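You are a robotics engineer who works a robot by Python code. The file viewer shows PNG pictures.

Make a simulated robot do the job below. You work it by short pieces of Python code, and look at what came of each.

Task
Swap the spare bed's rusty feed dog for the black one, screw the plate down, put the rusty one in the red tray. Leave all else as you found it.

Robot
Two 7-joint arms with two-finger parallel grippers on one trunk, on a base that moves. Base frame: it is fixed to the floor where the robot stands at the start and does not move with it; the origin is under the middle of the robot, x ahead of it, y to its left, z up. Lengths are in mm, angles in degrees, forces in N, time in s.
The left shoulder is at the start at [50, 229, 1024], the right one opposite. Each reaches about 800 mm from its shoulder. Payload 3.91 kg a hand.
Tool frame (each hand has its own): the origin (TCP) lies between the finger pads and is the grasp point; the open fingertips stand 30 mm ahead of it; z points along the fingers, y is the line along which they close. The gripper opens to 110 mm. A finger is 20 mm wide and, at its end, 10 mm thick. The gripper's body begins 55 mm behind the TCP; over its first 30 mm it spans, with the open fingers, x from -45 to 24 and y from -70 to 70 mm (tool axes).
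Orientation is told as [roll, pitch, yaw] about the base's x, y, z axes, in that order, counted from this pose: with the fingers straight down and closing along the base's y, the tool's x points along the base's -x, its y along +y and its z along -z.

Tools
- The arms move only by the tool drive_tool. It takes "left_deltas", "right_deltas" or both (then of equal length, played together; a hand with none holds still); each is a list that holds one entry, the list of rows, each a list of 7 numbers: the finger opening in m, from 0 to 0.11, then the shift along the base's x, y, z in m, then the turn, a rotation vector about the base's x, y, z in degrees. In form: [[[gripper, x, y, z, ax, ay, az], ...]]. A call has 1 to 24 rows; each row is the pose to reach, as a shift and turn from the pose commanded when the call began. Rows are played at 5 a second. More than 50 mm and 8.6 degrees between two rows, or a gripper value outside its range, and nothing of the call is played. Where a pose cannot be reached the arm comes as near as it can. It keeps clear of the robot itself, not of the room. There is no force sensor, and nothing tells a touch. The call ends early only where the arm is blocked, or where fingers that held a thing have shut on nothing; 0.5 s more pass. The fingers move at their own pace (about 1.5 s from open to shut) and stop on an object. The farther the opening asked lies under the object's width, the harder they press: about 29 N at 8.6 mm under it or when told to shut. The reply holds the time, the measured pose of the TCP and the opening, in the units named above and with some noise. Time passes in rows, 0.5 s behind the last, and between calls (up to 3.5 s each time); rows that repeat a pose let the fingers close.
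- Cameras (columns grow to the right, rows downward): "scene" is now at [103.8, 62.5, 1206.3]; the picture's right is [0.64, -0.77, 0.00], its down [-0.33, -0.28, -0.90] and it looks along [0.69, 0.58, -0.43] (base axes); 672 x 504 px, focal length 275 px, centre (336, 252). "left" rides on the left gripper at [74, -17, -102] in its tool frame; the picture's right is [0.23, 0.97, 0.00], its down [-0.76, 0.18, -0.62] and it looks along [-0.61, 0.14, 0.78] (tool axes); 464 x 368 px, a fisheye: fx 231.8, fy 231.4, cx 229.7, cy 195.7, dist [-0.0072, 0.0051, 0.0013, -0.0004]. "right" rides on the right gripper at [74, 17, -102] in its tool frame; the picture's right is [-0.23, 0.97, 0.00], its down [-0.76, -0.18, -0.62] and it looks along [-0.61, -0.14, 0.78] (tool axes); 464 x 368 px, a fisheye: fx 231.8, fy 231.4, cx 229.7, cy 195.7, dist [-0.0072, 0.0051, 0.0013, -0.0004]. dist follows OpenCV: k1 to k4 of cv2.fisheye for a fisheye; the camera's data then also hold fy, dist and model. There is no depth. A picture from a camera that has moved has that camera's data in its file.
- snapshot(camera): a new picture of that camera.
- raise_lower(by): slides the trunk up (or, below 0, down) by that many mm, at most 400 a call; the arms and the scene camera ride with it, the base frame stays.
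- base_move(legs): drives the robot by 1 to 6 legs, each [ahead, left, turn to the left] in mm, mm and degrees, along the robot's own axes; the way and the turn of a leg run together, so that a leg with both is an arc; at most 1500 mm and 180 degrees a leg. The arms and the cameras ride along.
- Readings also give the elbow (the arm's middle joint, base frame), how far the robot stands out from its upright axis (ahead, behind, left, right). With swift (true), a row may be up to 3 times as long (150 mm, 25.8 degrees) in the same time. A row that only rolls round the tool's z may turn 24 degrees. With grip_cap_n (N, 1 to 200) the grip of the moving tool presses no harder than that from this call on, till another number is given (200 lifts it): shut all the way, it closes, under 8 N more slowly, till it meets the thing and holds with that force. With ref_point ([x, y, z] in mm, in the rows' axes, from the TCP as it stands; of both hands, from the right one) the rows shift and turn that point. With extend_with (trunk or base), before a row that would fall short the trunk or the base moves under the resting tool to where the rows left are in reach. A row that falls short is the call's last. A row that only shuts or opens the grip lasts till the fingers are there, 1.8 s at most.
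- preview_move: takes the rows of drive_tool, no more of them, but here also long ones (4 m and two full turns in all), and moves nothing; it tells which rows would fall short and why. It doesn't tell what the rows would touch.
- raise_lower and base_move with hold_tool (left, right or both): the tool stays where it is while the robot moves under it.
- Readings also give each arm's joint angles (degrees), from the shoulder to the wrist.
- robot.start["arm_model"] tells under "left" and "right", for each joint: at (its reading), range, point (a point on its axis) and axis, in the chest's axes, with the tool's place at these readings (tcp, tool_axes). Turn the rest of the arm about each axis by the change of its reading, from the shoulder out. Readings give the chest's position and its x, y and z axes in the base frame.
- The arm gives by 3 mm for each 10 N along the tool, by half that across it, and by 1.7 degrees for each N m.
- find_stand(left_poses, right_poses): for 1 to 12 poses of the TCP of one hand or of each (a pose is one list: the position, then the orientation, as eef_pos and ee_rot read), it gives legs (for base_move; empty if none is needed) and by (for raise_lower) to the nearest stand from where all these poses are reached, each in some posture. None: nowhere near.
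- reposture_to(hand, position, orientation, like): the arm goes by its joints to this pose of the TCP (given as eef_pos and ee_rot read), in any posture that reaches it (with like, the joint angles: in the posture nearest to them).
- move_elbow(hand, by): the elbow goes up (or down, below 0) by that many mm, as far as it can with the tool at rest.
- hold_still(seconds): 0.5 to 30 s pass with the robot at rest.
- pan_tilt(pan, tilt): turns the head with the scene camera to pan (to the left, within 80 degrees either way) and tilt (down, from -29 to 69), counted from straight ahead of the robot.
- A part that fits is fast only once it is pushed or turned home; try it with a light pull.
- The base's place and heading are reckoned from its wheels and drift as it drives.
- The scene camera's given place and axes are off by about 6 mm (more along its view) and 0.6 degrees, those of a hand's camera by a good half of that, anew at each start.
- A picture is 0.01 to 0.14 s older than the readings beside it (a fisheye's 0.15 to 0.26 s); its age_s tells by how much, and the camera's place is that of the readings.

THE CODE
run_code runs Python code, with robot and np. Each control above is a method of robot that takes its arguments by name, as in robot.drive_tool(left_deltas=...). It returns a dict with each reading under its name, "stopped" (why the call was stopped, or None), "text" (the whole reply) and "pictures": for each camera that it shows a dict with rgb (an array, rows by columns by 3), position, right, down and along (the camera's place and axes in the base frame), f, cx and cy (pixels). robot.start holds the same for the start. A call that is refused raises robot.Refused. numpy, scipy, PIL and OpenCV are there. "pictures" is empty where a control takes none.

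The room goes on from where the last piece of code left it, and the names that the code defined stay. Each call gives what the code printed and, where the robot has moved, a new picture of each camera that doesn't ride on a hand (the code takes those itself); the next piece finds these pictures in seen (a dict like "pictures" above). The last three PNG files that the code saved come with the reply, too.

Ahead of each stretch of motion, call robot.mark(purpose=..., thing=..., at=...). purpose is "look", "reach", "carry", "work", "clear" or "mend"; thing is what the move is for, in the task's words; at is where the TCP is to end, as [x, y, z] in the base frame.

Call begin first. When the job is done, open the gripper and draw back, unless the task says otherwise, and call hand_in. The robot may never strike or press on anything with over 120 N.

Request:
begin()

```text
The code runs in /workdir/runs/start0.
time: 0.0
left_eef_pos: [342.4, 384.3, 1035.1]
left_ee_rot: [0.0, 0.1, 0.0]
left_finger_gap: 110.2
left_joint angles: [1.1, 119.3, 17.9, 108.8, 123.9, -96.4, 25.3]
left_elbow: [63.0, 497.2, 1180.0]
right_eef_pos: [350.1, 30.9, 1054.8]
right_ee_rot: [0.0, 0.0, 0.1]
right_finger_gap: 110.0
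right_joint angles: [112.2, 7.9, -73.6, 91.4, -66.4, 107.6, -89.6]
right_elbow: [333.9, -254.6, 1144.7]
trunk travel left (down, up): [-244.0, 259.0]
robot x, y, heading: [-0.1, 2.0, 0.1]
stands out: [407.0, 295.0, 569.0, 312.0]
chest position: [0.4, 0.1, 1023.3]
chest axes: [[1.0, 0.0, 0.0], [0.0, 1.0, 0.0], [0.0, 0.0, 1.0]]
head pan, tilt: [39.9, 25.6]
at 0 s; pictures: scene
```

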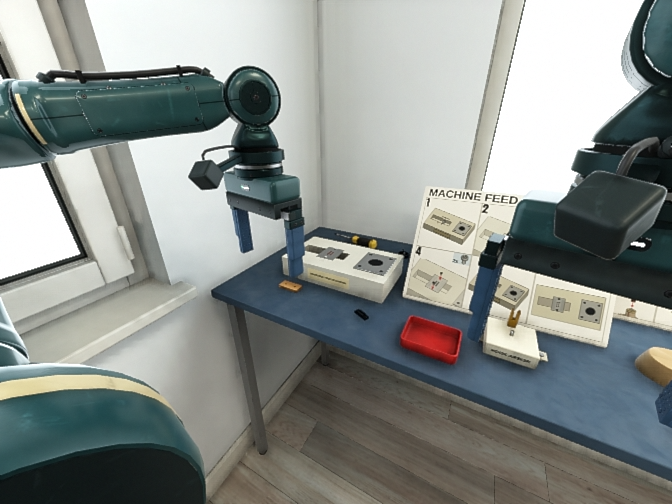

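```python
from PIL import Image
import json
print(robot.start.keys())
print(robot.start['text'])
print(robot.start['arm_model'])
def save(p,name,scale=2,box=None):
    im=Image.fromarray(np.asarray(p['rgb']).astype(np.uint8))
    if box: im=im.crop(box)
    im=im.resize((int(im.width*scale),int(im.height*scale)),Image.LANCZOS)
    im.save(name)
r=robot.snapshot(camera='scene'); ps=r['pictures']['scene']
print({k:v for k,v in ps.items() if k!='rgb'})
save(ps,'s.png',3.5,(260,170,672,400))
r=robot.snapshot(camera='left'); pl=r['pictures']['left']; save(pl,'l.png')
print({k:v for k,v in pl.items() if k!='rgb'})
r=robot.snapshot(camera='right'); pr=r['pictures']['right']; save(pr,'r.png')
```

```text
dict_keys(['stopped', 'text', 'time', 'left_eef_pos', 'left_ee_rot', 'left_finger_gap', 'left_joint angles', 'left_elbow', 'right_eef_pos', 'right_ee_rot', 'right_finger_gap', 'right_joint angles', 'right_elbow', 'trunk travel left (down, up)', 'robot x, y, heading', 'stands out', 'chest position', 'chest axes', 'head pan, tilt', 'pictures', 'arm_model'])
time: 0.0
left_eef_pos: [342.4, 384.3, 1035.1]
left_ee_rot: [0.0, 0.1, 0.0]
left_finger_gap: 110.2
left_joint angles: [1.1, 119.3, 17.9, 108.8, 123.9, -96.4, 25.3]
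left_elbow: [63.0, 497.2, 1180.0]
right_eef_pos: [350.1, 30.9, 1054.8]
right_ee_rot: [0.0, 0.0, 0.1]
right_finger_gap: 110.0
right_joint angles: [112.2, 7.9, -73.6, 91.4, -66.4, 107.6, -89.6]
right_elbow: [333.9, -254.6, 1144.7]
trunk travel left (down, up): [-244.0, 259.0]
robot x, y, heading: [-0.1, 2.0, 0.1]
stands out: [407.0, 295.0, 569.0, 312.0]
chest position: [0.4, 0.1, 1023.3]
chest axes: [[1.0, 0.0, 0.0], [0.0, 1.0, 0.0], [0.0, 0.0, 1.0]]
head pan, tilt: [39.9, 25.6]
{'left': {'at': [1.06, 119.27, 17.89, 108.84, 123.94, -96.43, 25.29], 'range': [[-66.0, 170.0], [-23.0, 147.0], [-147.0, 147.0], [2.0, 144.0], [-164.0, 164.0], [-115.0, 115.0], [-172.0, 172.0]], 'point': [[50.0, 164.6, 0.0], [50.0, 229.0, 0.0], [49.2, 310.1, 45.5], [66.1, 496.4, 157.3], [158.3, 471.3, 179.2], [341.7, 384.8, 202.1], [341.7, 384.8, 147.1]], 'axis': [[0.0, -1.0, 0.0], [0.9998, 0.0, 0.0185], [0.0091, -0.8723, -0.4889], [0.3226, 0.4653, -0.8243], [-0.8987, 0.4239, -0.1124], [-0.4266, -0.9045, -0.0002], [-0.0005, 0.0, 1.0]], 'slides': [False, False, False, False, False, False, False], 'tcp': [341.8, 384.8, 12.1], 'tool_axes': [[-1.0, -0.0007, -0.0005], [-0.0007, 1.0, 0.0], [0.0005, 0.0, -1.0]]}, 'right': {'at': [112.2, 7.93, -73.56, 91.37, -66.41, 107.61, -89.59], 'range': [[-66.0, 170.0], [-23.0, 147.0], [-147.0, 147.0], [2.0, 144.0], [-164.0, 164.0], [-115.0, 115.0], [-172.0, 172.0]], 'point': [[50.0, -164.6, 0.0], [50.0, -229.0, 0.0], [135.3, -241.8, 34.8], [334.6, -252.8, 122.2], [352.3, -163.6, 159.0], [351.1, 30.8, 220.8], [351.1, 30.8, 165.8]], 'axis': [[0.0, -1.0, 0.0], [0.3778, 0.0, -0.9259], [0.917, -0.138, 0.3742], [-0.3985, -0.2804, 0.8733], [-0.0063, 0.9529, 0.3031], [-1.0, -0.0065, -0.0002], [0.0002, 0.0006, -1.0]], 'slides': [False, False, False, False, False, False, False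], 'tcp': [351.1, 30.9, 30.8], 'tool_axes': [[-1.0, 0.0006, -0.0002], [0.0006, 1.0, 0.0006], [0.0002, 0.0006, -1.0]]}}
{'position': array([ 103.8,   62.5, 1206.3]), 'right': array([ 0.6421, -0.7667,  0.    ]), 'down': array([-0.3307, -0.277 , -0.9022]), 'along': array([ 0.6916,  0.5793, -0.4314]), 'f': 275.3, 'cx': 336.0, 'cy': 252.0, 'age_s': 0.033}
{'position': array([ 266.9,  368.9, 1139.2]), 'right': array([-2.287e-01,  9.735e-01,  2.000e-04]), 'down': array([0.7603, 0.1785, 0.6246]), 'along': array([ 0.608 ,  0.1429, -0.781 ]), 'f': 231.8, 'cx': 229.7, 'cy': 195.7, 'fy': 231.4, 'dist': array([-0.0072,  0.0051,  0.0013, -0.0004]), 'model': 'fisheye', 'age_s': 0.17}
at 0 s; pictures: s.png, l.png, r.png
```

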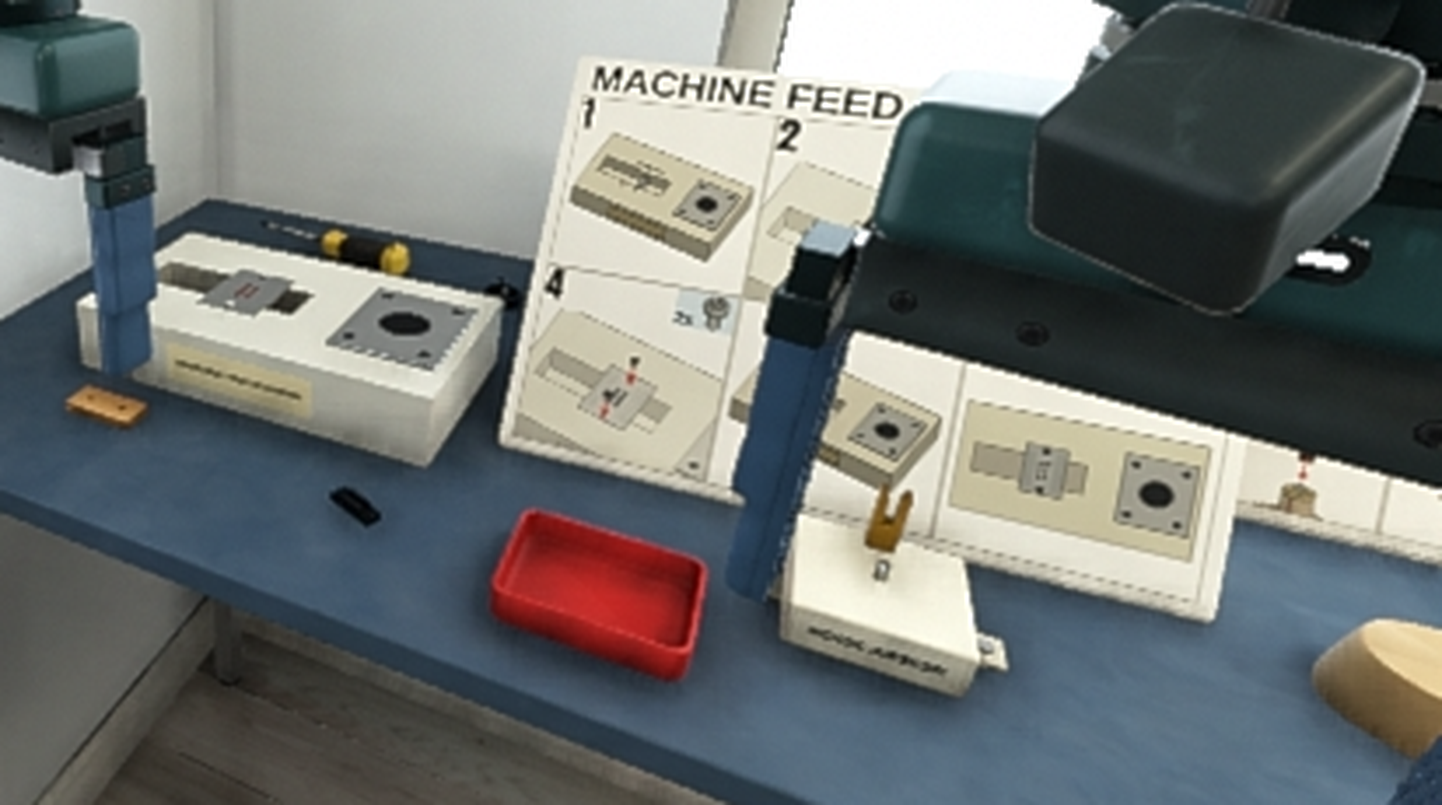

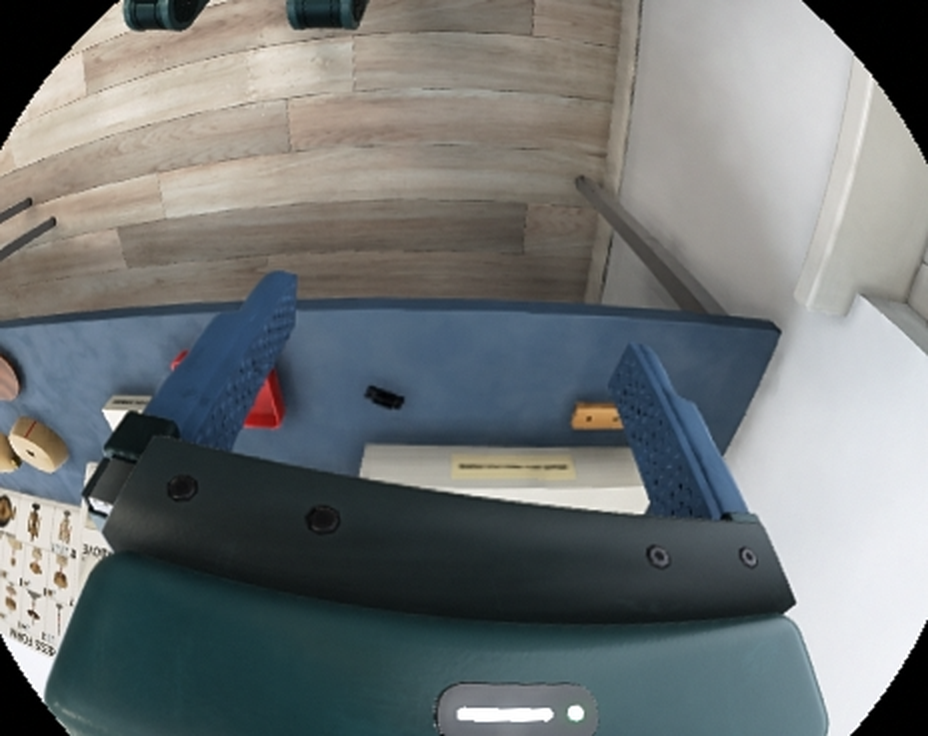

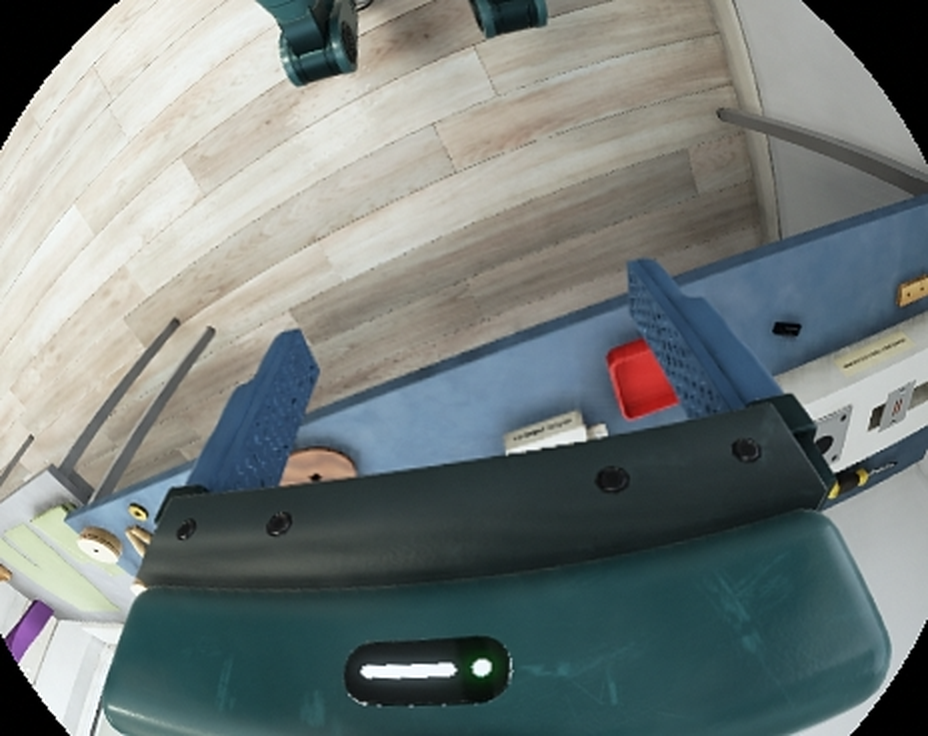

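```python
import cv2
from scipy.spatial.transform import Rotation as Rot
def ray(p,u,v):
    if p.get('model')=='fisheye':
        K=np.array([[p['f'],0,p['cx']],[0,p['fy'],p['cy']],[0,0,1.]])
        xy=cv2.fisheye.undistortPoints(np.array([[[u,v]]],float),K,np.array(p['dist'],float))[0,0]
    else:
        xy=[(u-p['cx'])/p['f'],(v-p['cy'])/p['f']]
    d=xy[0]*np.array(p['right'])+xy[1]*np.array(p['down'])+np.array(p['along'])
    return np.array(p['position'],float),d/np.linalg.norm(d)
def proj(p,X):
    X=np.atleast_2d(np.array(X,float))-np.array(p['position'])
    c=np.stack([X@np.array(p['right']),X@np.array(p['down']),X@np.array(p['along'])],1)
    if p.get('model')=='fisheye':
        r=np.hypot(c[:,0],c[:,1]); th=np.arctan2(r,c[:,2]); k=p['dist']
        td=th*(1+k[0]*th**2+k[1]*th**4+k[2]*th**6+k[3]*th**8)
        s=td/np.maximum(r,1e-9)
        return np.stack([p['cx']+p['f']*c[:,0]*s,p['cy']+p['fy']*c[:,1]*s],1)
    return np.stack([p['cx']+p['f']*c[:,0]/c[:,2],p['cy']+p['f']*c[:,1]/c[:,2]],1)
def onz(p,u,v,z):
    o,d=ray(p,u,v); return o+d*(z-o[2])/d[2]
def tri(obs):
    A=np.zeros((3,3));b=np.zeros(3);R=[]
    for p,u,v in obs:
        o,d=ray(p,u,v);M=np.eye(3)-np.outer(d,d);A+=M;b+=M@o;R.append((o,M))
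    X=np.linalg.solve(A,b)
    return X.round(1),[round(float(np.linalg.norm(M@(X-o))),1) for o,M in R]
np.set_printoptions(suppress=True,precision=2,linewidth=150)
print('dog',tri([(ps,361.5,314.5),(pl,192,199),(pr,393.5,164.5)]))
print('corner',tri([(ps,211.5,290),(pl,390,165)]))
for n,(u,v) in dict(block=(290.5,286),tray=(431,340),sd=(364,242),bedfr=(382,303),corner=(211.5,290),backcorner=(320,227),boardL=(403,297),boardR=(606,347)).items():
    print(n,onz(ps,u,v,750))
save(ps,'s.png',8,(270,220,420,325))
save(ps,'s2.png',6,(395,180,620,350))
save(pr,'r.png',8,(370,120,464,270))
```

```text
dog (array([571.3, 364. , 773.7]), [6.5, 5.3, 1.9])
corner (array([390.2, 768.7, 762.3]), [3.4, 3.4])
block [561.62 627.22 750.  ]
tray [615.68 205.89 750.  ]
sd [983.96 647.87 750.  ]
bedfr [666.14 367.35 750.  ]
corner [395.65 791.19 750.  ]
backcorner [997.3  909.91 750.  ]
boardL [729.53 336.36 750.  ]
boardR [ 845.46 -102.29  750.  ]
at 0 s; pictures: s.png, s2.png, r.png
```

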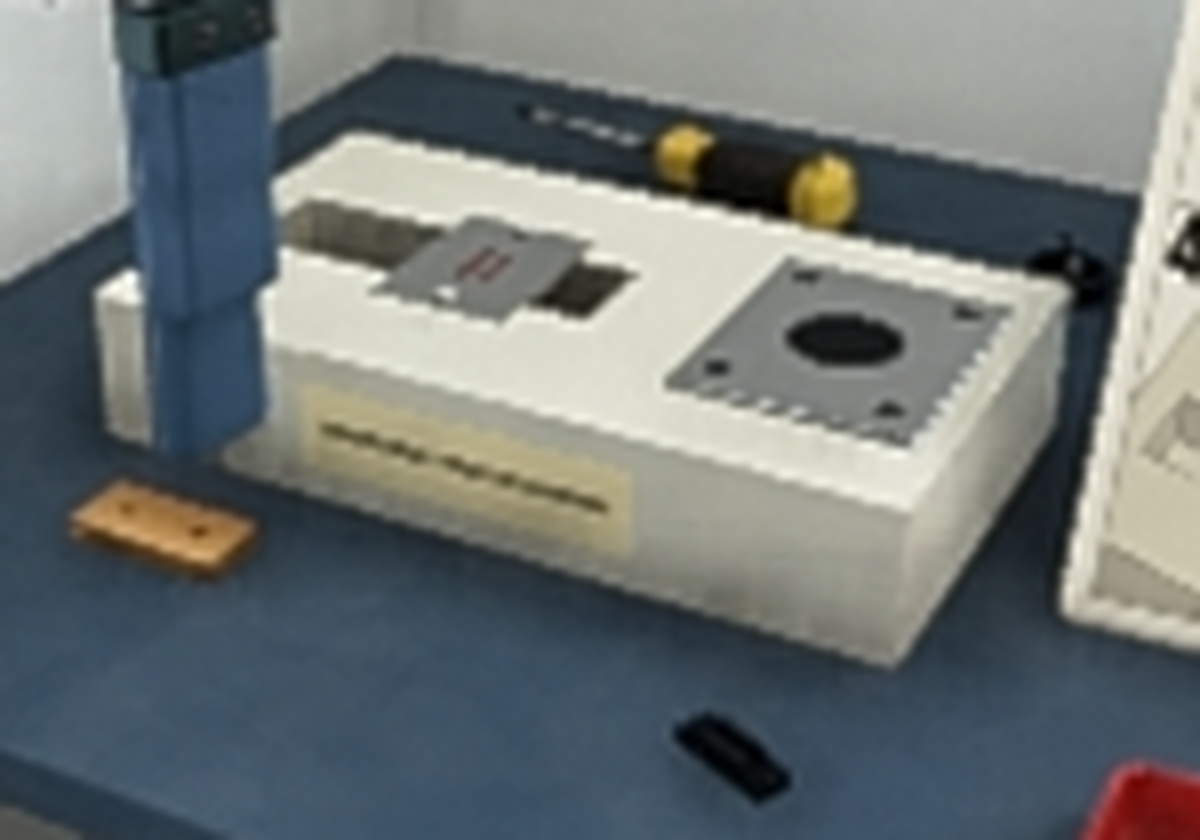

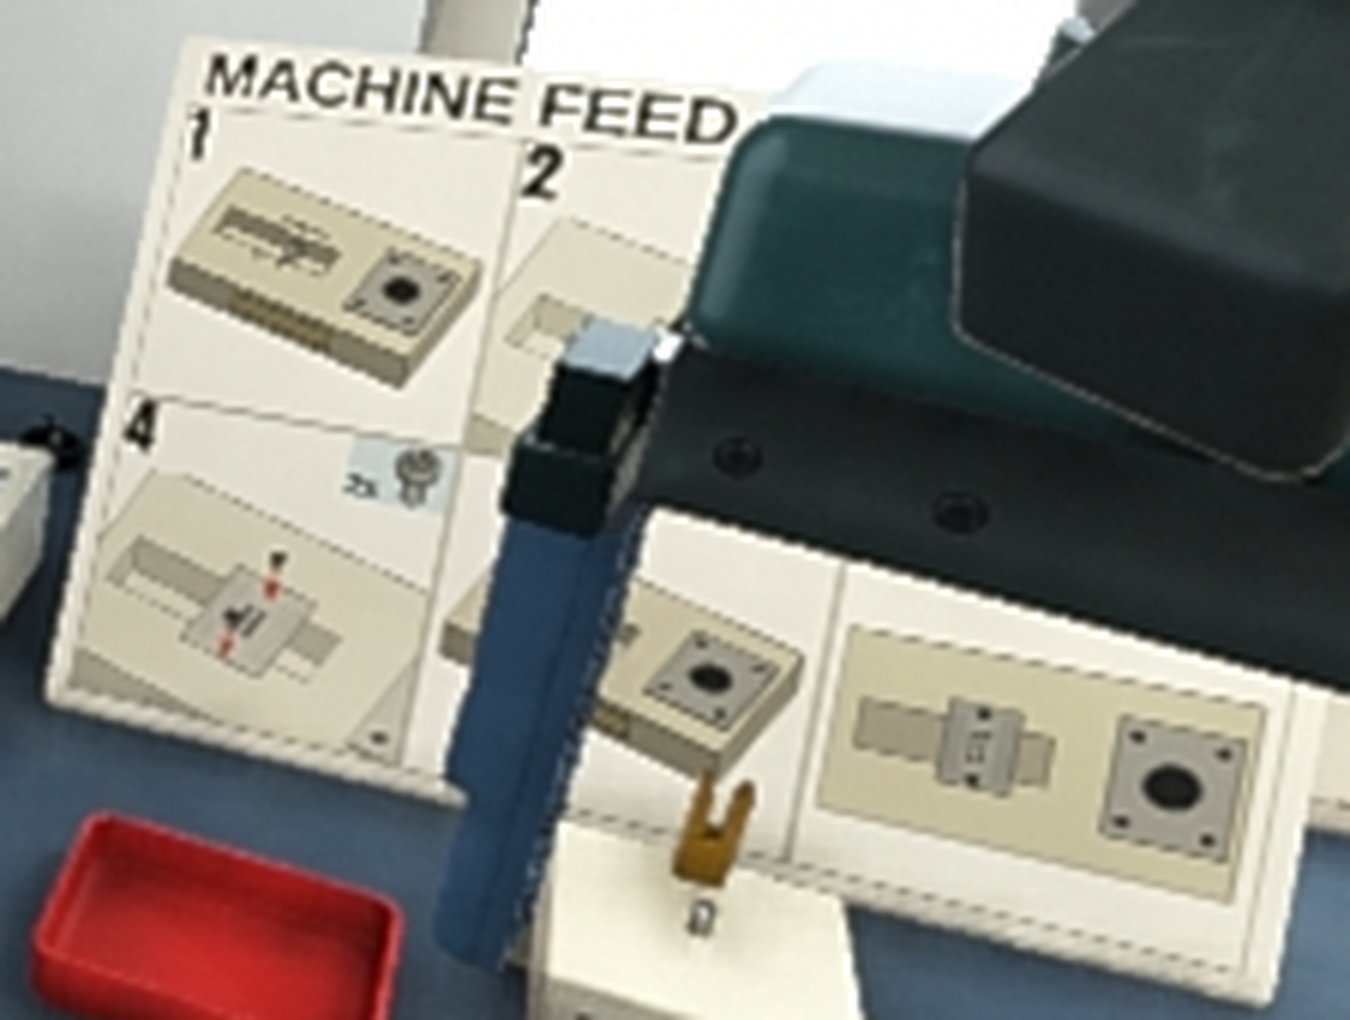

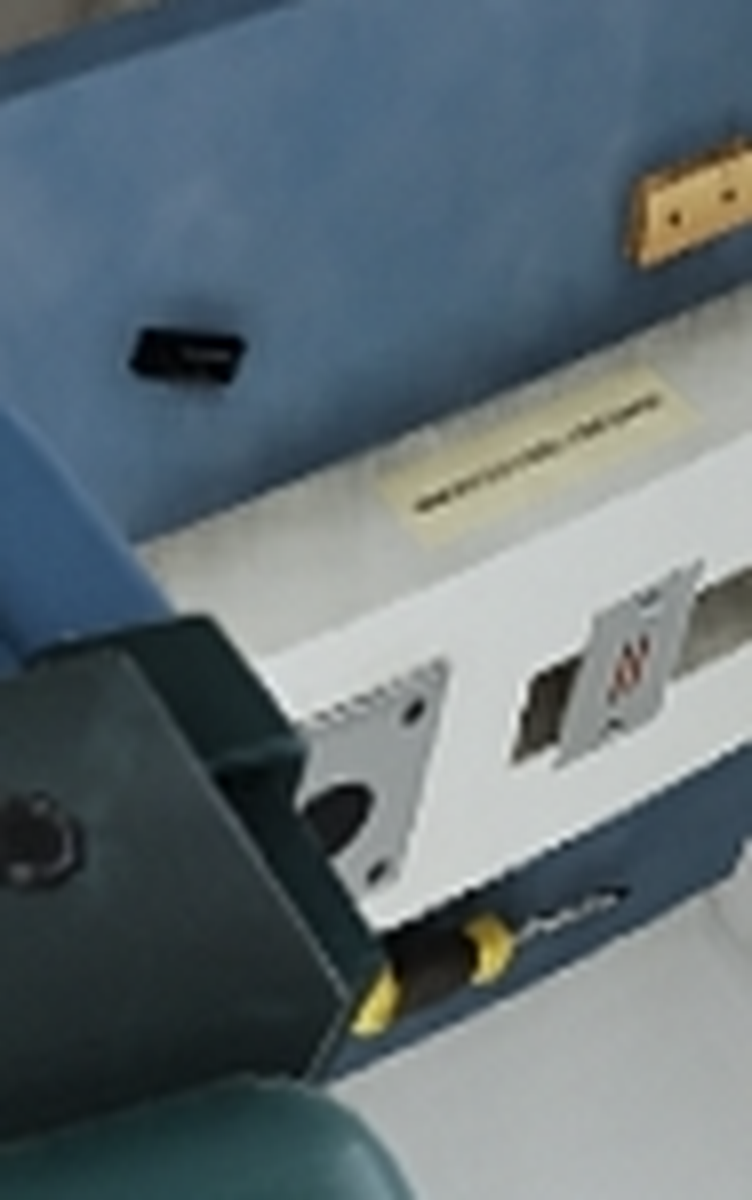

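```python
print('leg',onz(ps,262,453,0),onz(pl,291,90,0),onz(pr,361,57.5,0))
print('skirt',onz(pl,311,2,0),onz(pl,303,70,0),onz(pl,293,148,0), onz(ps,208,498,0),onz(ps,300,384,0))
print('sill corner',tri([(ps,196,288),(pl,406,155)]))
print('block',tri([(ps,286,283.7),(pl,307,209.5),(pr,461,144.3)]), tri([(ps,295,286.2),(pl,294.3,209.3),(pr,454.5,147.2)]))
print('disc',tri([(ps,375.6,262.5),(pr,411.5,222.5)]))
print('dogteeth',tri([(ps,330.5,253),(pr,448.5,203.5)]))
print('bedfr',tri([(ps,381.5,303.5),(pl,182,222.5)]))
Z=768
for n,(u,v) in dict(block=(290.5,286),tray=(431,343),sd=(364,244),bedfr=(382,303),corner=(211.5,290),edge2=(500,404),edge3=(668,470),backcorner=(320,227),back2=(412,244),boardL=(403,297),boardR=(606,347),blk=(404,255)).items():
    print(n,onz(ps,u,v,Z))
def ortho(p,z,x0,x1,y0,y1,s=1.0,interp=cv2.INTER_CUBIC):
    xs=np.arange(x1,x0,-1/s); ys=np.arange(y1,y0,-1/s)
    X,Y=np.meshgrid(xs,ys,indexing='ij')
    uv=proj(p,np.stack([X.ravel(),Y.ravel(),np.full(X.size,z)],1)).reshape(X.shape+(2,)).astype(np.float32)
    return cv2.remap(np.asarray(p['rgb']).astype(np.float32),uv[...,0],uv[...,1],interp).clip(0,255).astype(np.uint8)
def grid(im,x0,x1,y0,y1,s,step):
    im=im.copy(); ov=im.copy()
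    for x in np.arange(np.ceil(x0/step)*step,x1+.01,step):
        r=int(round((x1-x)*s)); cv2.line(ov,(0,r),(im.shape[1],r),(0,255,0),1)
    for y in np.arange(np.ceil(y0/step)*step,y1+.01,step):
        c=int(round((y1-y)*s)); cv2.line(ov,(c,0),(c,im.shape[0]),(0,255,0),1)
    im=cv2.addWeighted(im,.7,ov,.3,0)
    for x in np.arange(np.ceil(x0/step)*step,x1+.01,step):
        r=int(round((x1-x)*s)); cv2.putText(im,'%g'%x,(2,r-2),0,.45,(255,0,255),1)
    for y in np.arange(np.ceil(y0/step)*step,y1+.01,step):
        c=int(round((y1-y)*s)); cv2.putText(im,'%g'%y,(c+2,12),0,.45,(255,0,255),1)
    return im
def omap(p,z,x0,x1,y0,y1,s,step,name):
    Image.fromarray(grid(ortho(p,z,x0,x1,y0,y1,s),x0,x1,y0,y1,s,step)).save(name)
omap(ps,Z,250,1150,-300,1000,1,100,'m.png')
save(ps,'s.png',2)
```

```text
leg [410.94 707.8    0.  ] [429.71 719.56   0.  ] [441.3  704.33   0.  ]
skirt [-37.45 679.51   0.  ] [310.81 744.72   0.  ] [739.54 843.87   0.  ] [198.89 733.36  -0.  ] [730.8  825.87   0.  ]
sill corner (array([347.5, 764.9, 791.7]), [1.5, 1.5])
block (array([543.5, 612.2, 774.9]), [7.8, 5.9, 2.4]) (array([549.2, 581.8, 775.9]), [6.3, 4.9, 1.9])
disc (array([734. , 437.1, 825.8]), [0.0, 0.0])
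dogteeth (array([730. , 611.1, 803.8]), [0.7, 0.7])
bedfr (array([637.3, 349.7, 779.3]), [6.4, 6.4])
block [543.56 604.95 768.  ]
tray [586.7  196.56 768.  ]
sd [932.97 613.5  768.  ]
bedfr [643.95 355.33 768.  ]
corner [384.14 762.44 768.  ]
edge2 [524.18  48.18 768.  ]
edge3 [ 564.38 -153.49  768.  ]
backcorner [962.05 876.48 768.  ]
back2 [1054.07  468.9   768.  ]
boardL [704.85 325.56 768.  ]
boardR [816.21 -95.79 768.  ]
blk [944.77 446.83 768.  ]
at 0 s; pictures: m.png, s.png
```

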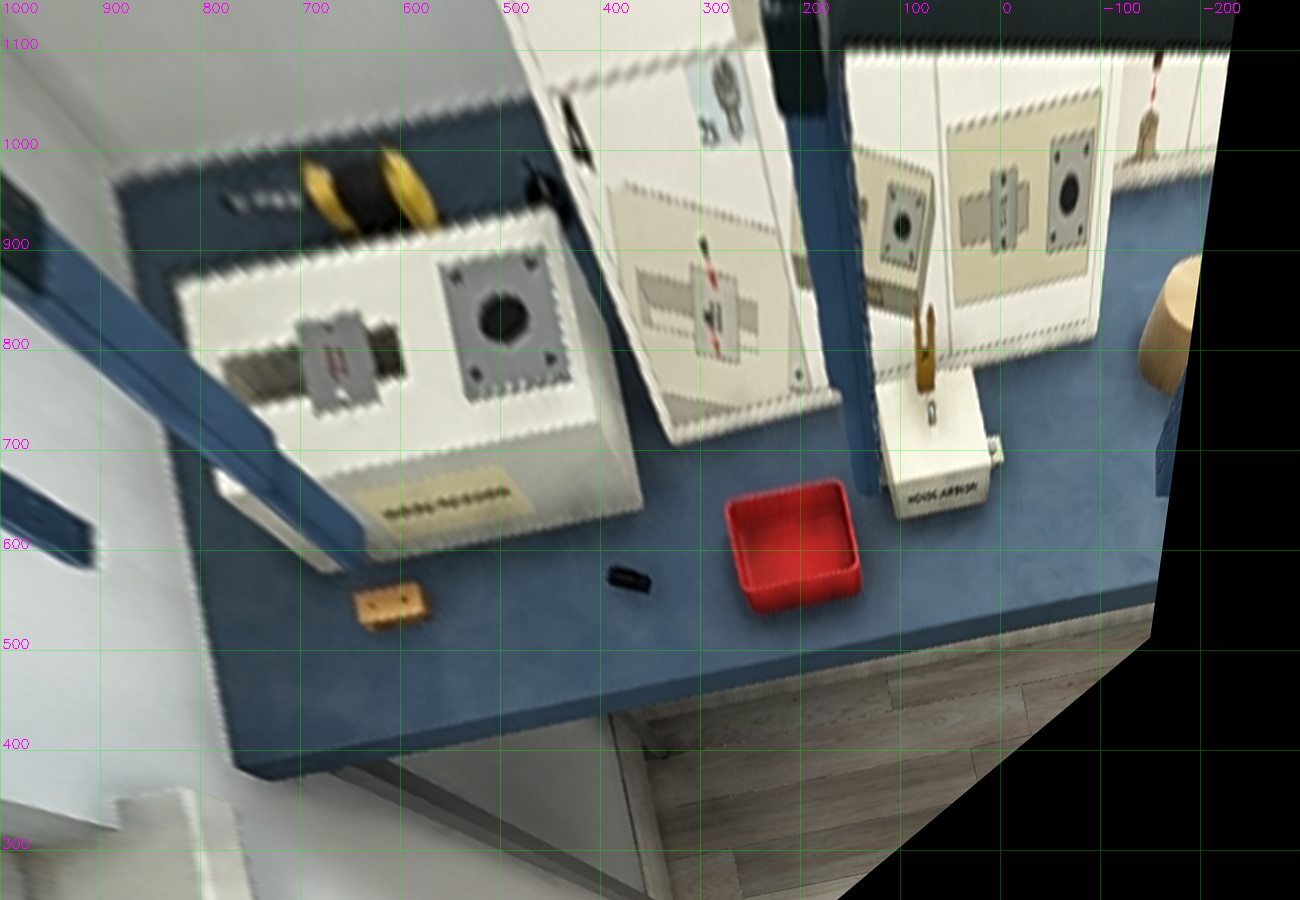

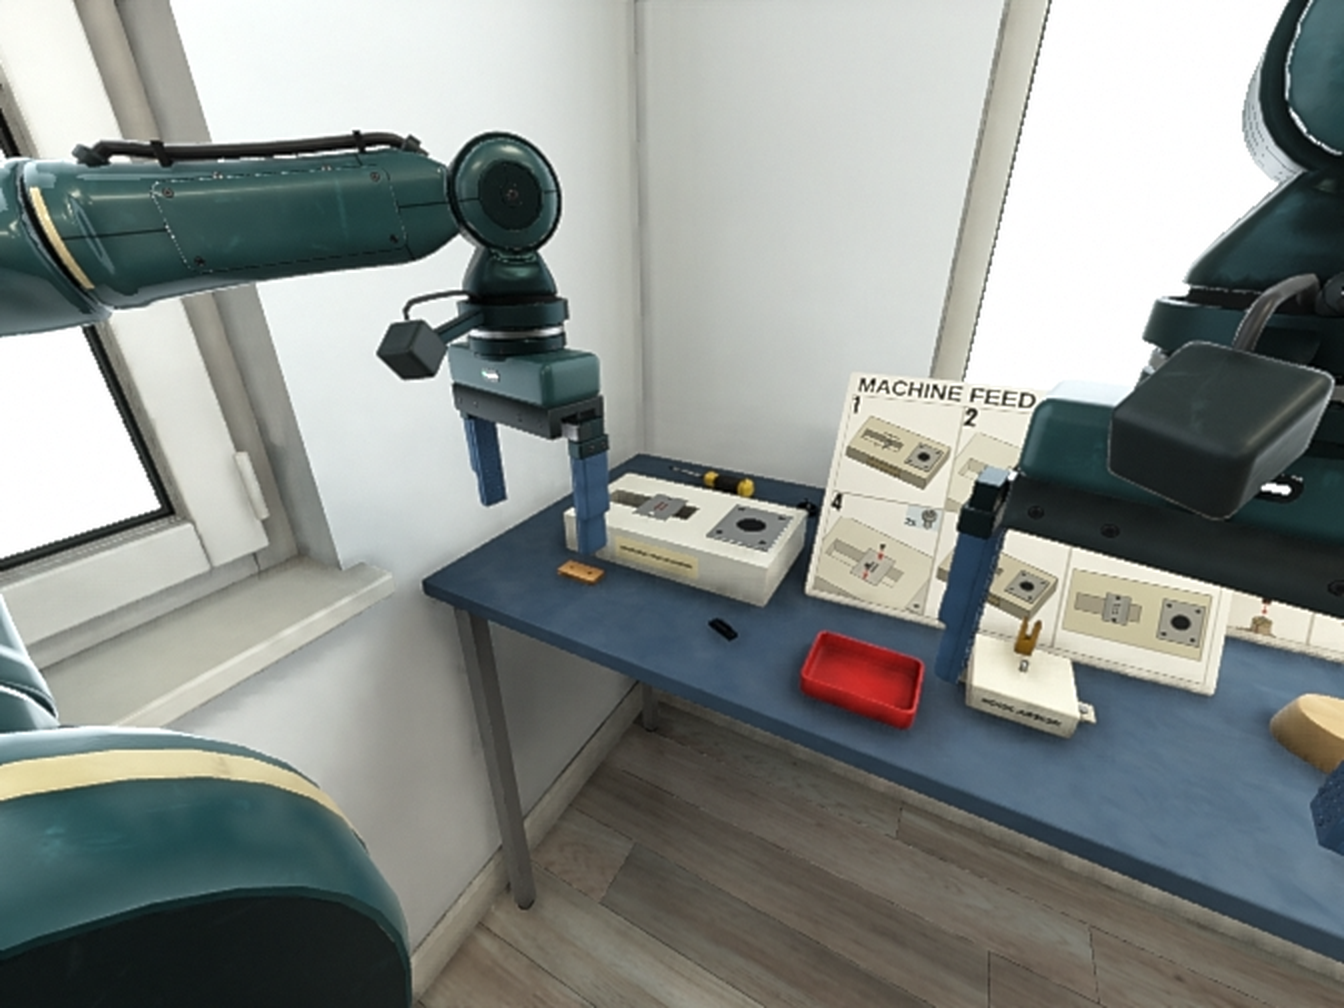

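```python
robot.mark(purpose='look',thing='room between base and table',at=[342,384,1035])
r=robot.pan_tilt(pan=15,tilt=62)
print(r['text'])
p2=robot.snapshot(camera='scene')['pictures']['scene']
print({k:v for k,v in p2.items() if k!='rgb'})
print(onz(pr,160,42,40),onz(pr,256,17,40),onz(pl,80,14,40),onz(pl,162,14,40))
save(p2,'s.png',2)
```

```text
time: 1.4
left_eef_pos: [342.4, 384.3, 1035.1]
left_ee_rot: [0.0, 0.1, 0.0]
left_finger_gap: 110.2
left_joint angles: [1.1, 119.3, 17.9, 108.8, 123.9, -96.4, 25.3]
left_elbow: [63.0, 497.2, 1180.0]
right_eef_pos: [350.1, 30.9, 1054.8]
right_ee_rot: [0.0, 0.0, 0.1]
right_finger_gap: 110.0
right_joint angles: [112.2, 7.9, -73.6, 91.4, -66.4, 107.6, -89.6]
right_elbow: [333.9, -254.6, 1144.7]
trunk travel left (down, up): [-244.0, 259.0]
robot x, y, heading: [-0.1, 2.0, 0.1]
stands out: [407.0, 295.0, 569.0, 312.0]
chest position: [0.4, 0.1, 1023.3]
chest axes: [[1.0, 0.0, 0.0], [0.0, 1.0, 0.0], [0.0, 0.0, 1.0]]
head pan, tilt: [15.0, 62.0]
{'position': array([  94. ,   17.4, 1152.2]), 'right': array([ 0.26, -0.97,  0.  ]), 'down': array([-0.85, -0.23, -0.47]), 'along': array([ 0.45,  0.12, -0.88]), 'f': 275.3, 'cx': 336.0, 'cy': 252.0, 'age_s': 0.024}
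[ 194.   -261.62   40.  ] [192.14 185.76  40.  ] [ 191.04 -392.27   40.  ] [192.14  45.41  40.  ]
at 1 s; pictures: scene, s.png
```

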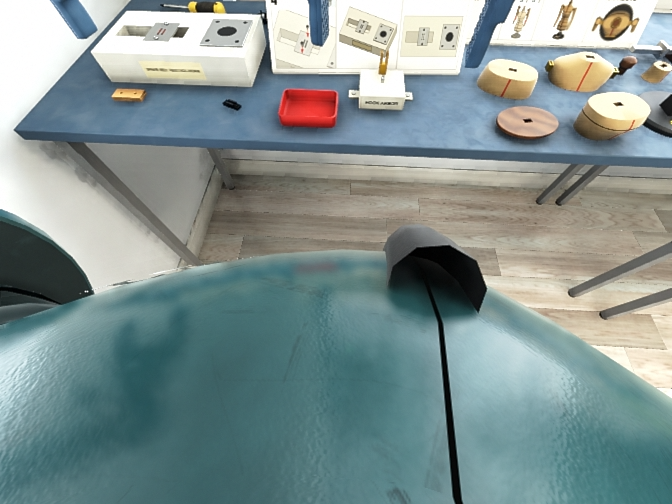

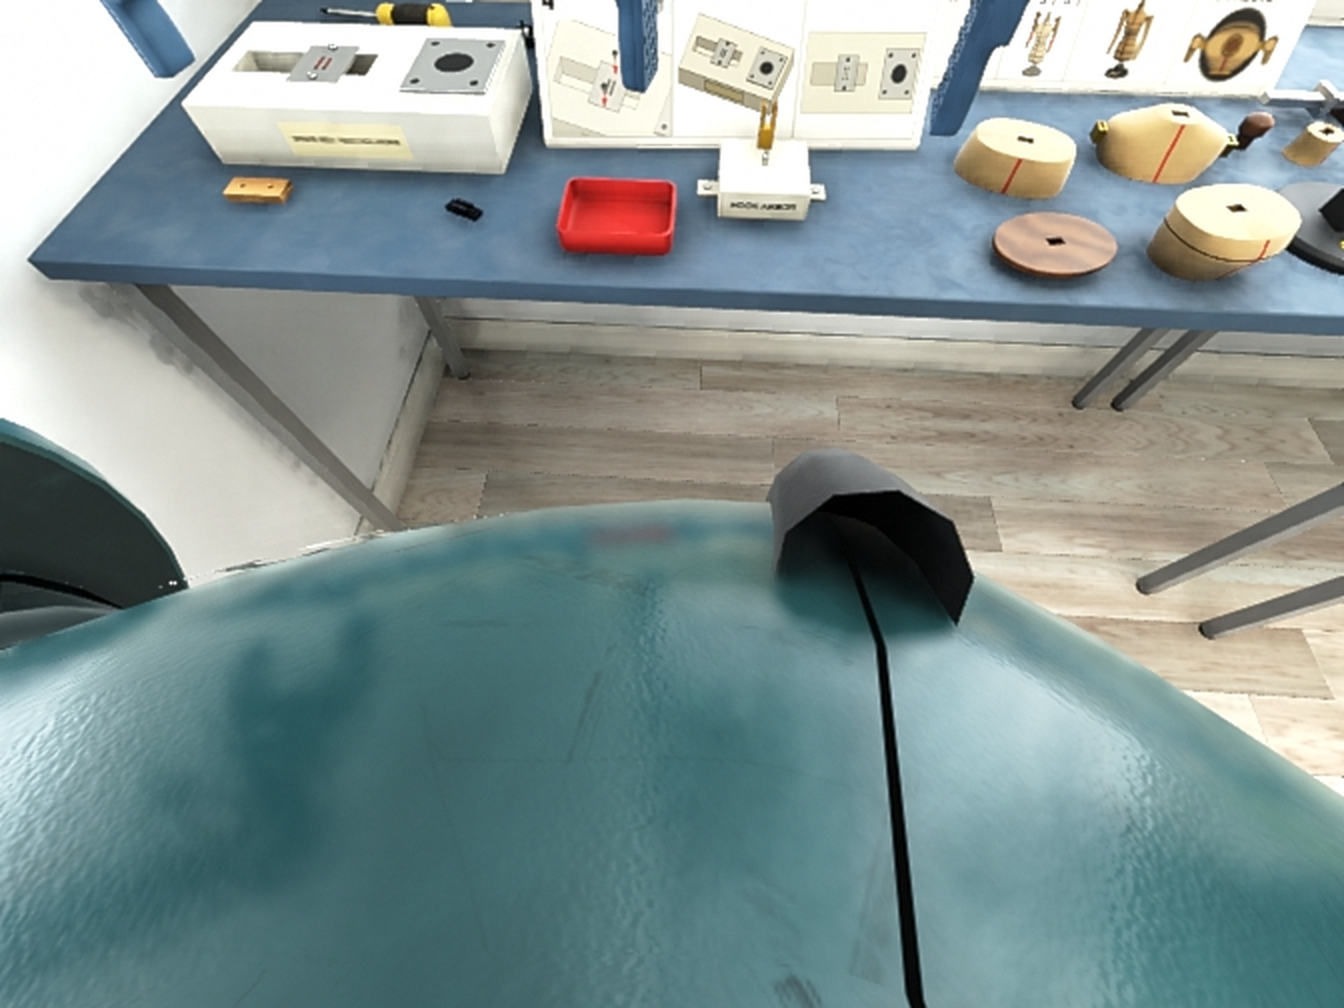

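```python
from scipy.optimize import least_squares
AM=robot.start['arm_model']
R0=np.diag([-1.,1,-1])
def rpy2R(r): return Rot.from_euler('xyz',r,degrees=True).as_matrix()@R0
def R2rpy(R): return Rot.from_matrix(R@R0).as_euler('xyz',degrees=True)
def rv(ax,a): 
    ax=np.array(ax,float); return Rot.from_rotvec(ax/np.linalg.norm(ax)*np.radians(a)).as_matrix()
def Rz(a): return rv([0,0,1],a)
_K={h:[(lambda a:np.array([[0,-a[2],a[1]],[a[2],0,-a[0]],[-a[1],a[0],0]]))(np.array(a)/np.linalg.norm(a)) for a in AM[h]['axis']] for h in AM}
def fk(h,q):
    m=AM[h];R=np.eye(3);t=np.zeros(3);pts=[]
    for i in range(7):
        p=np.array(m['point'][i]);pts.append(R@p+t)
        a=np.radians(q[i]-m['at'][i]);K=_K[h][i]
        Ri=np.eye(3)+np.sin(a)*K+(1-np.cos(a))*K@K
        t=t+R@(p-Ri@p);R=R@Ri
    return R@np.array(m['tcp'])+t,R@np.array(m['tool_axes']).T,pts
def ik(h,P,R,stand,q0,w=0.02):
    C=Rz(stand[2]);c=np.array([stand[0],stand[1],stand[3]])
    Pl=C.T@(np.array(P)-c);Rl=C.T@R;rg=np.array(AM[h]['range'])
    q0=np.clip(q0,rg[:,0]+.1,rg[:,1]-.1)
    def f(q):
        p,Rr,_=fk(h,q);return np.r_[p-Pl,200*(Rr-Rl).ravel(),w*(q-q0)]
    s=least_squares(f,q0,bounds=(rg[:,0],rg[:,1]),max_nfev=60)
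    p,Rr,pts=fk(h,s.x)
    return s.x,np.linalg.norm(s.fun[:12]),C@pts[3]+c
def allik(h,P,R,stand,n=25,seed=0):
    rg=np.array(AM[h]['range']);rs=np.random.RandomState(seed);out=[]
    for i in range(n):
        q,e,el=ik(h,P,R,stand,rs.uniform(rg[:,0],rg[:,1]))
        if e<1: out.append((q,el,np.minimum(q-rg[:,0],rg[:,1]-q).min()))
    return sorted(out,key=lambda o:o[1][2])
def show(h,P,R,stand,n=25):
    o=allik(h,P,R,stand,n); print(h,P,len(o))
    for q,el,m in o[::max(1,len(o)//6)]: print('   ',q.round(0),'el',el.round(0),'m',round(m))
# table frame: u depth, v left
S1=(320,110,-10,1080)
show('left',[1023,430,798],rpy2R([0,-10,0])@Rz(-90),S1)
show('left',[1023,430,798],rpy2R([0,-10,0])@Rz(90),S1)
S2=(320,215,25,1150)
show('left',[816,450,845],rpy2R([0,0,0]),S2)
show('left',[648,485,810],rpy2R([0,0,0]),S2)
show('left',[631,252,800],rpy2R([0,0,-25+90]),S2)
show('right',[840,450,980],rpy2R([0,0,0]),S2)
show('right',[648,485,950],rpy2R([0,0,0]),S2)
print(tri([(ps,375.6,262.5),(p2,226.8,30.8)]),tri([(ps,361.5,314.5),(p2,232,104.5)]))
omap(p2,768,250,1150,-300,1000,1,100,'m.png')
```

```text
left [1023, 430, 798] 15
    [ 64.  18.   9.  32.   1. -87.  80.] el [694. 377. 968.] m 28
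    [  65.   27.  -25.   32. -146.   84.  -91.] el [690. 414. 979.] m 18
    [  68.   31.  -42.   32. -131.   81.  -88.] el [689. 427. 991.] m 30
    [  74.    5.   68.   32.  122.   79. -115.] el [ 710.  322. 1004.] m 28
    [  73.   34.  -63.   32. -113.   77.  -85.] el [ 690.  438. 1010.] m 30
    [ 79.   4.  84.  32. -74. -75.  63.] el [ 714.  316. 1021.] m 27
    [  89.   34. -120.   32.  -64.   63.  -85.] el [ 700.  435. 1063.] m 27
    [  90.   33. -125.   32.  -60.   62.  -86.] el [ 701.  433. 1068.] m 22
left [1023, 430, 798] 14
    [  64.   18.    9.   32.    2.  -87. -100.] el [694. 378. 968.] m 28
    [ 65.  13.  26.  32. 164.  87.  75.] el [698. 357. 971.] m 0
    [ 65.  26. -20.  32.  30. -85. -92.] el [690. 409. 977.] m 30
    [ 69.  32. -46.  32.  52. -81. -87.] el [689. 430. 994.] m 30
    [ 79.   4.  87.  32. 103.  74.  63.] el [ 714.  316. 1025.] m 27
    [  84.    5.  103.   32.  -93.  -69. -118.] el [ 717.  317. 1043.] m 28
    [  93.   31. -139.   32.  -46.   59.   92.] el [ 704.  424. 1078.] m 8
left [816, 450, 845] 13
    [  50.  -16.  -22.   55.    7. -106.    3.] el [522. 462. 972.] m 7
    [  47.  -23.   -8.   55.  -10. -106.   -5.] el [523. 426. 972.] m 0
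    [  53.   -9.  -35.   55.   23. -104.   10.] el [524. 495. 981.] m 11
    [  56.   -6.  -44.   55.   34. -102.   15.] el [526. 515. 991.] m 13
    [ 65.   1. -65.  55.  55. -94.  23.] el [ 533.  550. 1026.] m 21
    [  75.    3.  -86.   55. -105.   84. -153.] el [ 542.  568. 1070.] m 19
    [  98.   -6. -136.   55.  -53.   59. -158.] el [ 565.  533. 1178.] m 11
left [648, 485, 810] 8
    [  28.   14.  -38.  103.   30. -115.   19.] el [381. 568. 889.] m 0
    [  30.   17.  -42.  103. -145.  113. -157.] el [383. 585. 898.] m 2
    [  32.   19.  -44.  103.   37. -112.   25.] el [384. 593. 904.] m 3
    [ 58.  32. -78. 103.  62. -90.  43.] el [ 416.  677. 1007.] m 25
    [  62.   33.  -83.  103. -115.   87. -135.] el [ 422.  683. 1024.] m 28
    [  63.   33.  -85.  103. -114.   86. -135.] el [ 425.  684. 1030.] m 29
    [  89.   29. -117.  103.  -98.   64. -128.] el [ 466.  683. 1135.] m 30
    [ 105.   17. -138.  103.  -83.   45. -128.] el [ 501.  640. 1211.] m 9
left [631, 252, 800] 11
    [  25.  -10.  -61.   95. -161.  115.  -72.] el [423. 439. 880.] m 0
    [  25.  -10.  -61.   95.   19. -115.  108.] el [423. 439. 880.] m 0
    [  25.  -10.  -61.   95.   19. -115.  108.] el [423. 439. 880.] m 0
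    [  27.   -9.  -63.   95. -157.  114.  -69.] el [430. 449. 884.] m 1
    [  52.   -1.  -85.   95. -128.   98.  -47.] el [502. 522. 961.] m 17
    [  66.   -2.  -98.   95. -114.   85.  -40.] el [ 537.  536. 1023.] m 21
    [  69.   -2. -101.   95. -112.   83.  -39.] el [ 541.  536. 1034.] m 21
    [  86.   -8. -116.   95.  -97.   65.  -34.] el [ 569.  516. 1119.] m 15
    [ 103.  -20. -132.   95.  -77.   44.  -35.] el [ 574.  455. 1204.] m 3
    [ 106.  -22. -134.   95.  -73.   40.  -37.] el [ 572.  443. 1215.] m 1
    [ 107.  -23. -135.   95.  -71.   39.  -37.] el [ 571.  437. 1220.] m 0
right [840, 450, 980] 12
    [  69.  -10.  -34.   52.   31. -115.   61.] el [ 697.  210. 1059.] m 0
    [  69.  -10.  -34.   52.   31. -115.   61.] el [ 697.  210. 1059.] m 0
    [  70.   -9.  -37.   52. -145.  114. -117.] el [ 702.  205. 1063.] m 1
    [  81.   -0.  -65.   52. -114.  103. -108.] el [ 732.  176. 1108.] m 12
    [ 92.   2. -90.  52.  91. -92.  74.] el [ 740.  166. 1161.] m 23
    [ 107.   -2. -122.   52.  -56.   77. -110.] el [ 722.  179. 1228.] m 21
right [648, 485, 950] 16
    [  63.  -10.  -61.   80.   55. -115.  100.] el [ 681.  210. 1024.] m 0
    [  63.  -10.  -61.   80.   55. -115.  100.] el [ 681.  210. 1024.] m 0
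    [  63.  -10.  -61.   80.   55. -115.  100.] el [ 681.  210. 1024.] m 0
    [  63.  -10.  -61.   80. -125.  115.  -80.] el [ 681.  210. 1024.] m 0
    [  81.   -4.  -81.   80. -101.   97.  -72.] el [ 720.  195. 1105.] m 18
    [ 89.  -4. -91.  80. -90.  89. -71.] el [ 725.  194. 1147.] m 19
    [ 109.   -8. -114.   80.  -65.   68.  -76.] el [ 699.  207. 1242.] m 15
    [ 121.  -15. -129.   80.  -44.   57.  -85.] el [ 657.  225. 1291.] m 8
(array([625.3, 371.5, 892.1]), [0.9, 0.9]) (array([493.1, 317.9, 840.9]), [1.1, 1.1])
at 1 s; pictures: m.png
```

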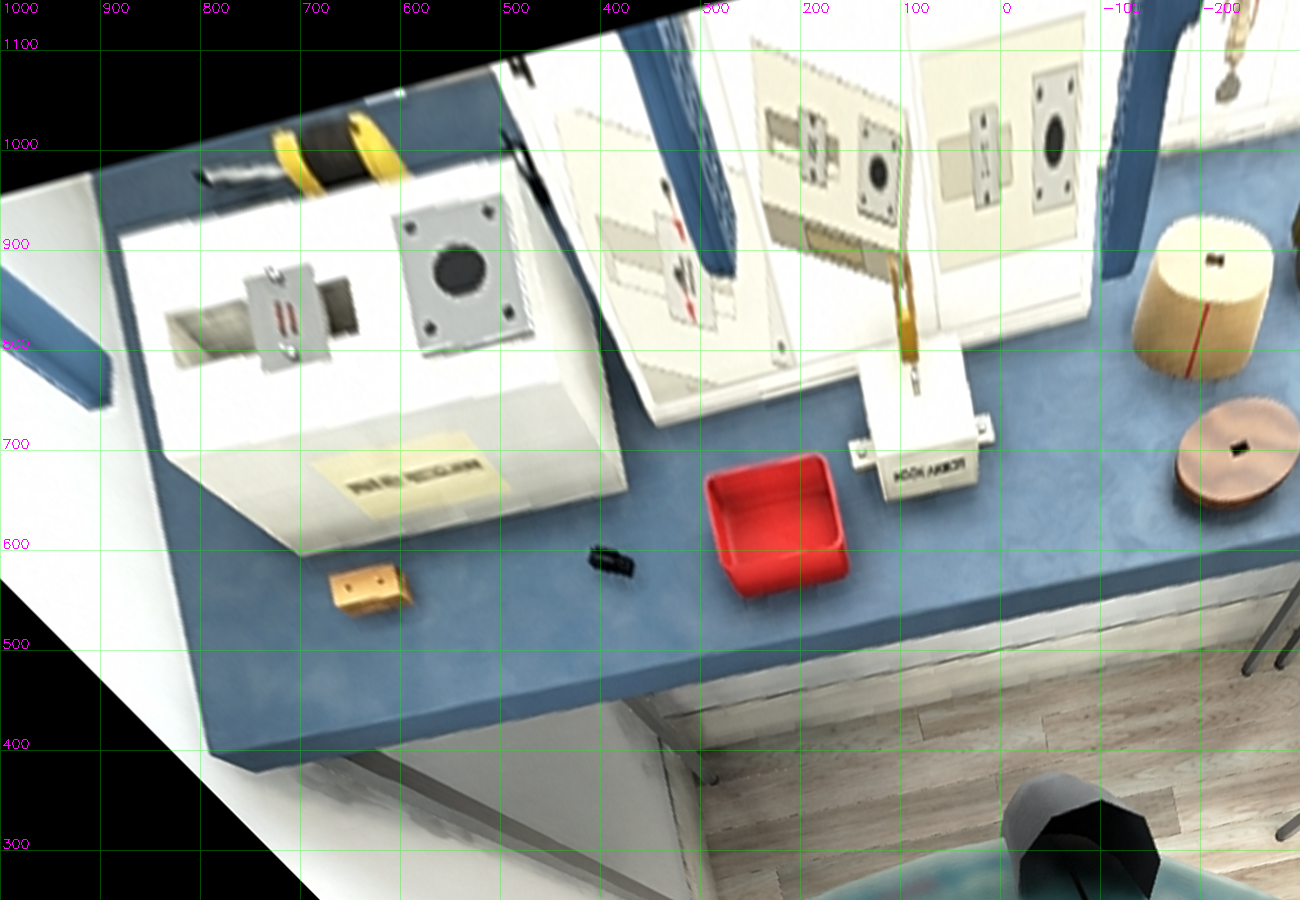

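```python
TH=11.0
def T2B(P): return Rz(TH)@np.array(P,float)
def B2T(P): return Rz(-TH)@np.array(P,float)
print('recess',B2T(onz(ps,168,284,792)),'sill',B2T([347.5,764.9,792]))
# board top-left corner: on plane v = v of bottom-left
o,d=ray(ps,425.5,187); oT,dT=B2T(o),B2T(d); vb=B2T(onz(ps,403,297,768)); print(vb, oT+dT*(vb[1]-oT[1])/dT[1])
S0=(0,0,0,1123)
show('left',[420,300,1030],rpy2R([0,0,-75]),S0,40)
def Rzx(z,x):
    z=np.array(z,float);z/=np.linalg.norm(z);x=np.array(x,float);x-=z*(x@z);x/=np.linalg.norm(x);return np.stack([x,np.cross(z,x),z],1)
show('right',[380,30,1020],Rzx([0,1,0],[-1,0,0]),S0,40)
show('right',[380,30,1020],Rzx([0,1,0],[1,0,0]),S0,40)
show('right',[400,30,1050],Rzx([0.26,1,-0.5],[-1,0.26,0]),S0,40)
```

```text
recess [461.62 772.75 792.  ] sill [487.07 684.54 792.  ]
[754.02 185.09 768.  ] [ 851.81  185.09 1050.72]
left [420, 300, 1030] 21
    [  76.   59.  -54.  108.   91. -115.  -28.] el [ 221.  486. 1093.] m 0
    [  80.   60.  -59.  108.   92. -113.  -28.] el [ 218.  490. 1104.] m 2
    [ 115.   63. -103.  108.  -76.   95.  150.] el [ 195.  496. 1187.] m 20
    [-30. 132.  30. 108. 122. -73. -40.] el [ 174.  453. 1300.] m 15
    [147. -23. 145. 108.  42.  60.  59.] el [ 223.  118. 1356.] m 0
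    [-23. 147.  12. 108. 138. -60. -52.] el [ 170.  394. 1357.] m 0
    [148. -22. 147. 108.  40.  59.  61.] el [ 220.  125. 1361.] m 0
right [380, 30, 1020] 26
    [  16.   -2.  -12.  117.  -97.   80. -136.] el [ 153. -215.  830.] m 21
    [  19.    9.  -20.  117.  -91.   69. -135.] el [ 167. -269.  838.] m 27
    [  33.   31.  -41.  117.  -73.   43. -140.] el [ 209. -377.  901.] m 27
    [  47.   41.  -60.  117.  -53.   28. -153.] el [ 238. -419.  964.] m 19
    [  61.   45.  -76.  117.  -29.   21. -172.] el [ 256. -434. 1012.] m 0
    [  79.   46.  -98.  117. -164.  -19.  -31.] el [ 276. -437. 1077.] m 0
    [  98.   41. -120.  117. -127.  -28.  -62.] el [ 295. -419. 1147.] m 27
right [380, 30, 1020] 22
    [  17.    2.  -15.  117.   85.  -76. -136.] el [ 158. -235.  832.] m 25
    [ 22.  15. -25. 117. -87.  61.  44.] el [ 177. -302.  849.] m 27
    [ 52.  43. -66. 117. -45.  25.  21.] el [ 245. -426.  983.] m 27
    [ 60.  45. -76. 117. -29.  21.   8.] el [ 256. -434. 1012.] m 27
    [ 67.  46. -84. 117. -13.  19.  -5.] el [ 264. -437. 1036.] m 27
    [ 77.  46. -95. 117.  10.  19. -26.] el [ 274. -437. 1068.] m 27
    [  99.   41. -121.  117. -126.  -29.  117.] el [ 295. -418. 1150.] m 26
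    [ 108.   35. -133.  117.   67.   37.  -72.] el [ 304. -394. 1193.] m 14
right [400, 30, 1050] 28
    [  32.   -4.  -17.  124. -125.   97. -108.] el [ 228. -202.  870.] m 18
    [  35.    6.  -23.  124. -120.   88. -102.] el [ 243. -255.  881.] m 20
    [  61.   36.  -56.  124. -105.   51.  -87.] el [ 283. -399. 1007.] m 20
    [ 68.  39. -63. 124.  77. -45.  95.] el [ 286. -411. 1035.] m 20
    [ 89.  44. -87. 124. -99.  29. -79.] el [ 288. -428. 1120.] m 20
    [ 124.   36. -125.  124. -164.    1.    0.] el [ 274. -396. 1258.] m 0
    [ 124.   35. -126.  124.  164.    1.   33.] el [ 274. -395. 1260.] m 0
at 1 s; pictures: none, as the robot has not moved
```

```python
S0=(0,0,0,1150)
RL=rv([0,1,0],-10)@rpy2R([0,0,-75])
show('left',[470,370,990],RL,S0,50)
show('left',[500,350,990],RL,S0,50)
print(R2rpy(RL))
```

```text
left [470, 370, 990] 36
    [  43.   51.  -18.  103. -120.  115.  129.] el [ 201.  465. 1016.] m 0
    [ 65. -22.  54. 103. 120. 115.  41.] el [ 322.  130. 1037.] m 0
    [ 74.  69. -65. 103.  81. -92. -43.] el [ 177.  511. 1122.] m 23
    [-60. 113.  57. 103.  95. -75. -43.] el [ 172.  509. 1209.] m 6
    [ 121.  -23.  123.  103. -105.  -63. -145.] el [ 307.  123. 1289.] m 0
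    [-31. 147.   1. 103. 139. -39. -63.] el [ 202.  398. 1362.] m 0
left [500, 350, 990] 38
    [  49.   45.  -23.   97. -124.  115.  128.] el [ 231.  444. 1017.] m 0
    [ 64. -21.  50.  97. 124. 115.  49.] el [ 320.  131. 1033.] m 0
    [ 66. -23.  53.  97. 120. 113.  48.] el [ 322.  123. 1044.] m 0
    [ 92.  64. -88.  97. -94.  85. 138.] el [ 206.  498. 1157.] m 30
    [-44. 131.  29.  97. 112. -58. -46.] el [ 209.  457. 1288.] m 16
    [-39. 139.  17.  97. 124. -49. -52.] el [ 216.  427. 1323.] m 8
    [134. -10. 147.  97.  49.  45.  54.] el [ 284.  186. 1350.] m 0
[  9.67  -2.58 -75.22]
at 1 s; pictures: none, as the robot has not moved
```

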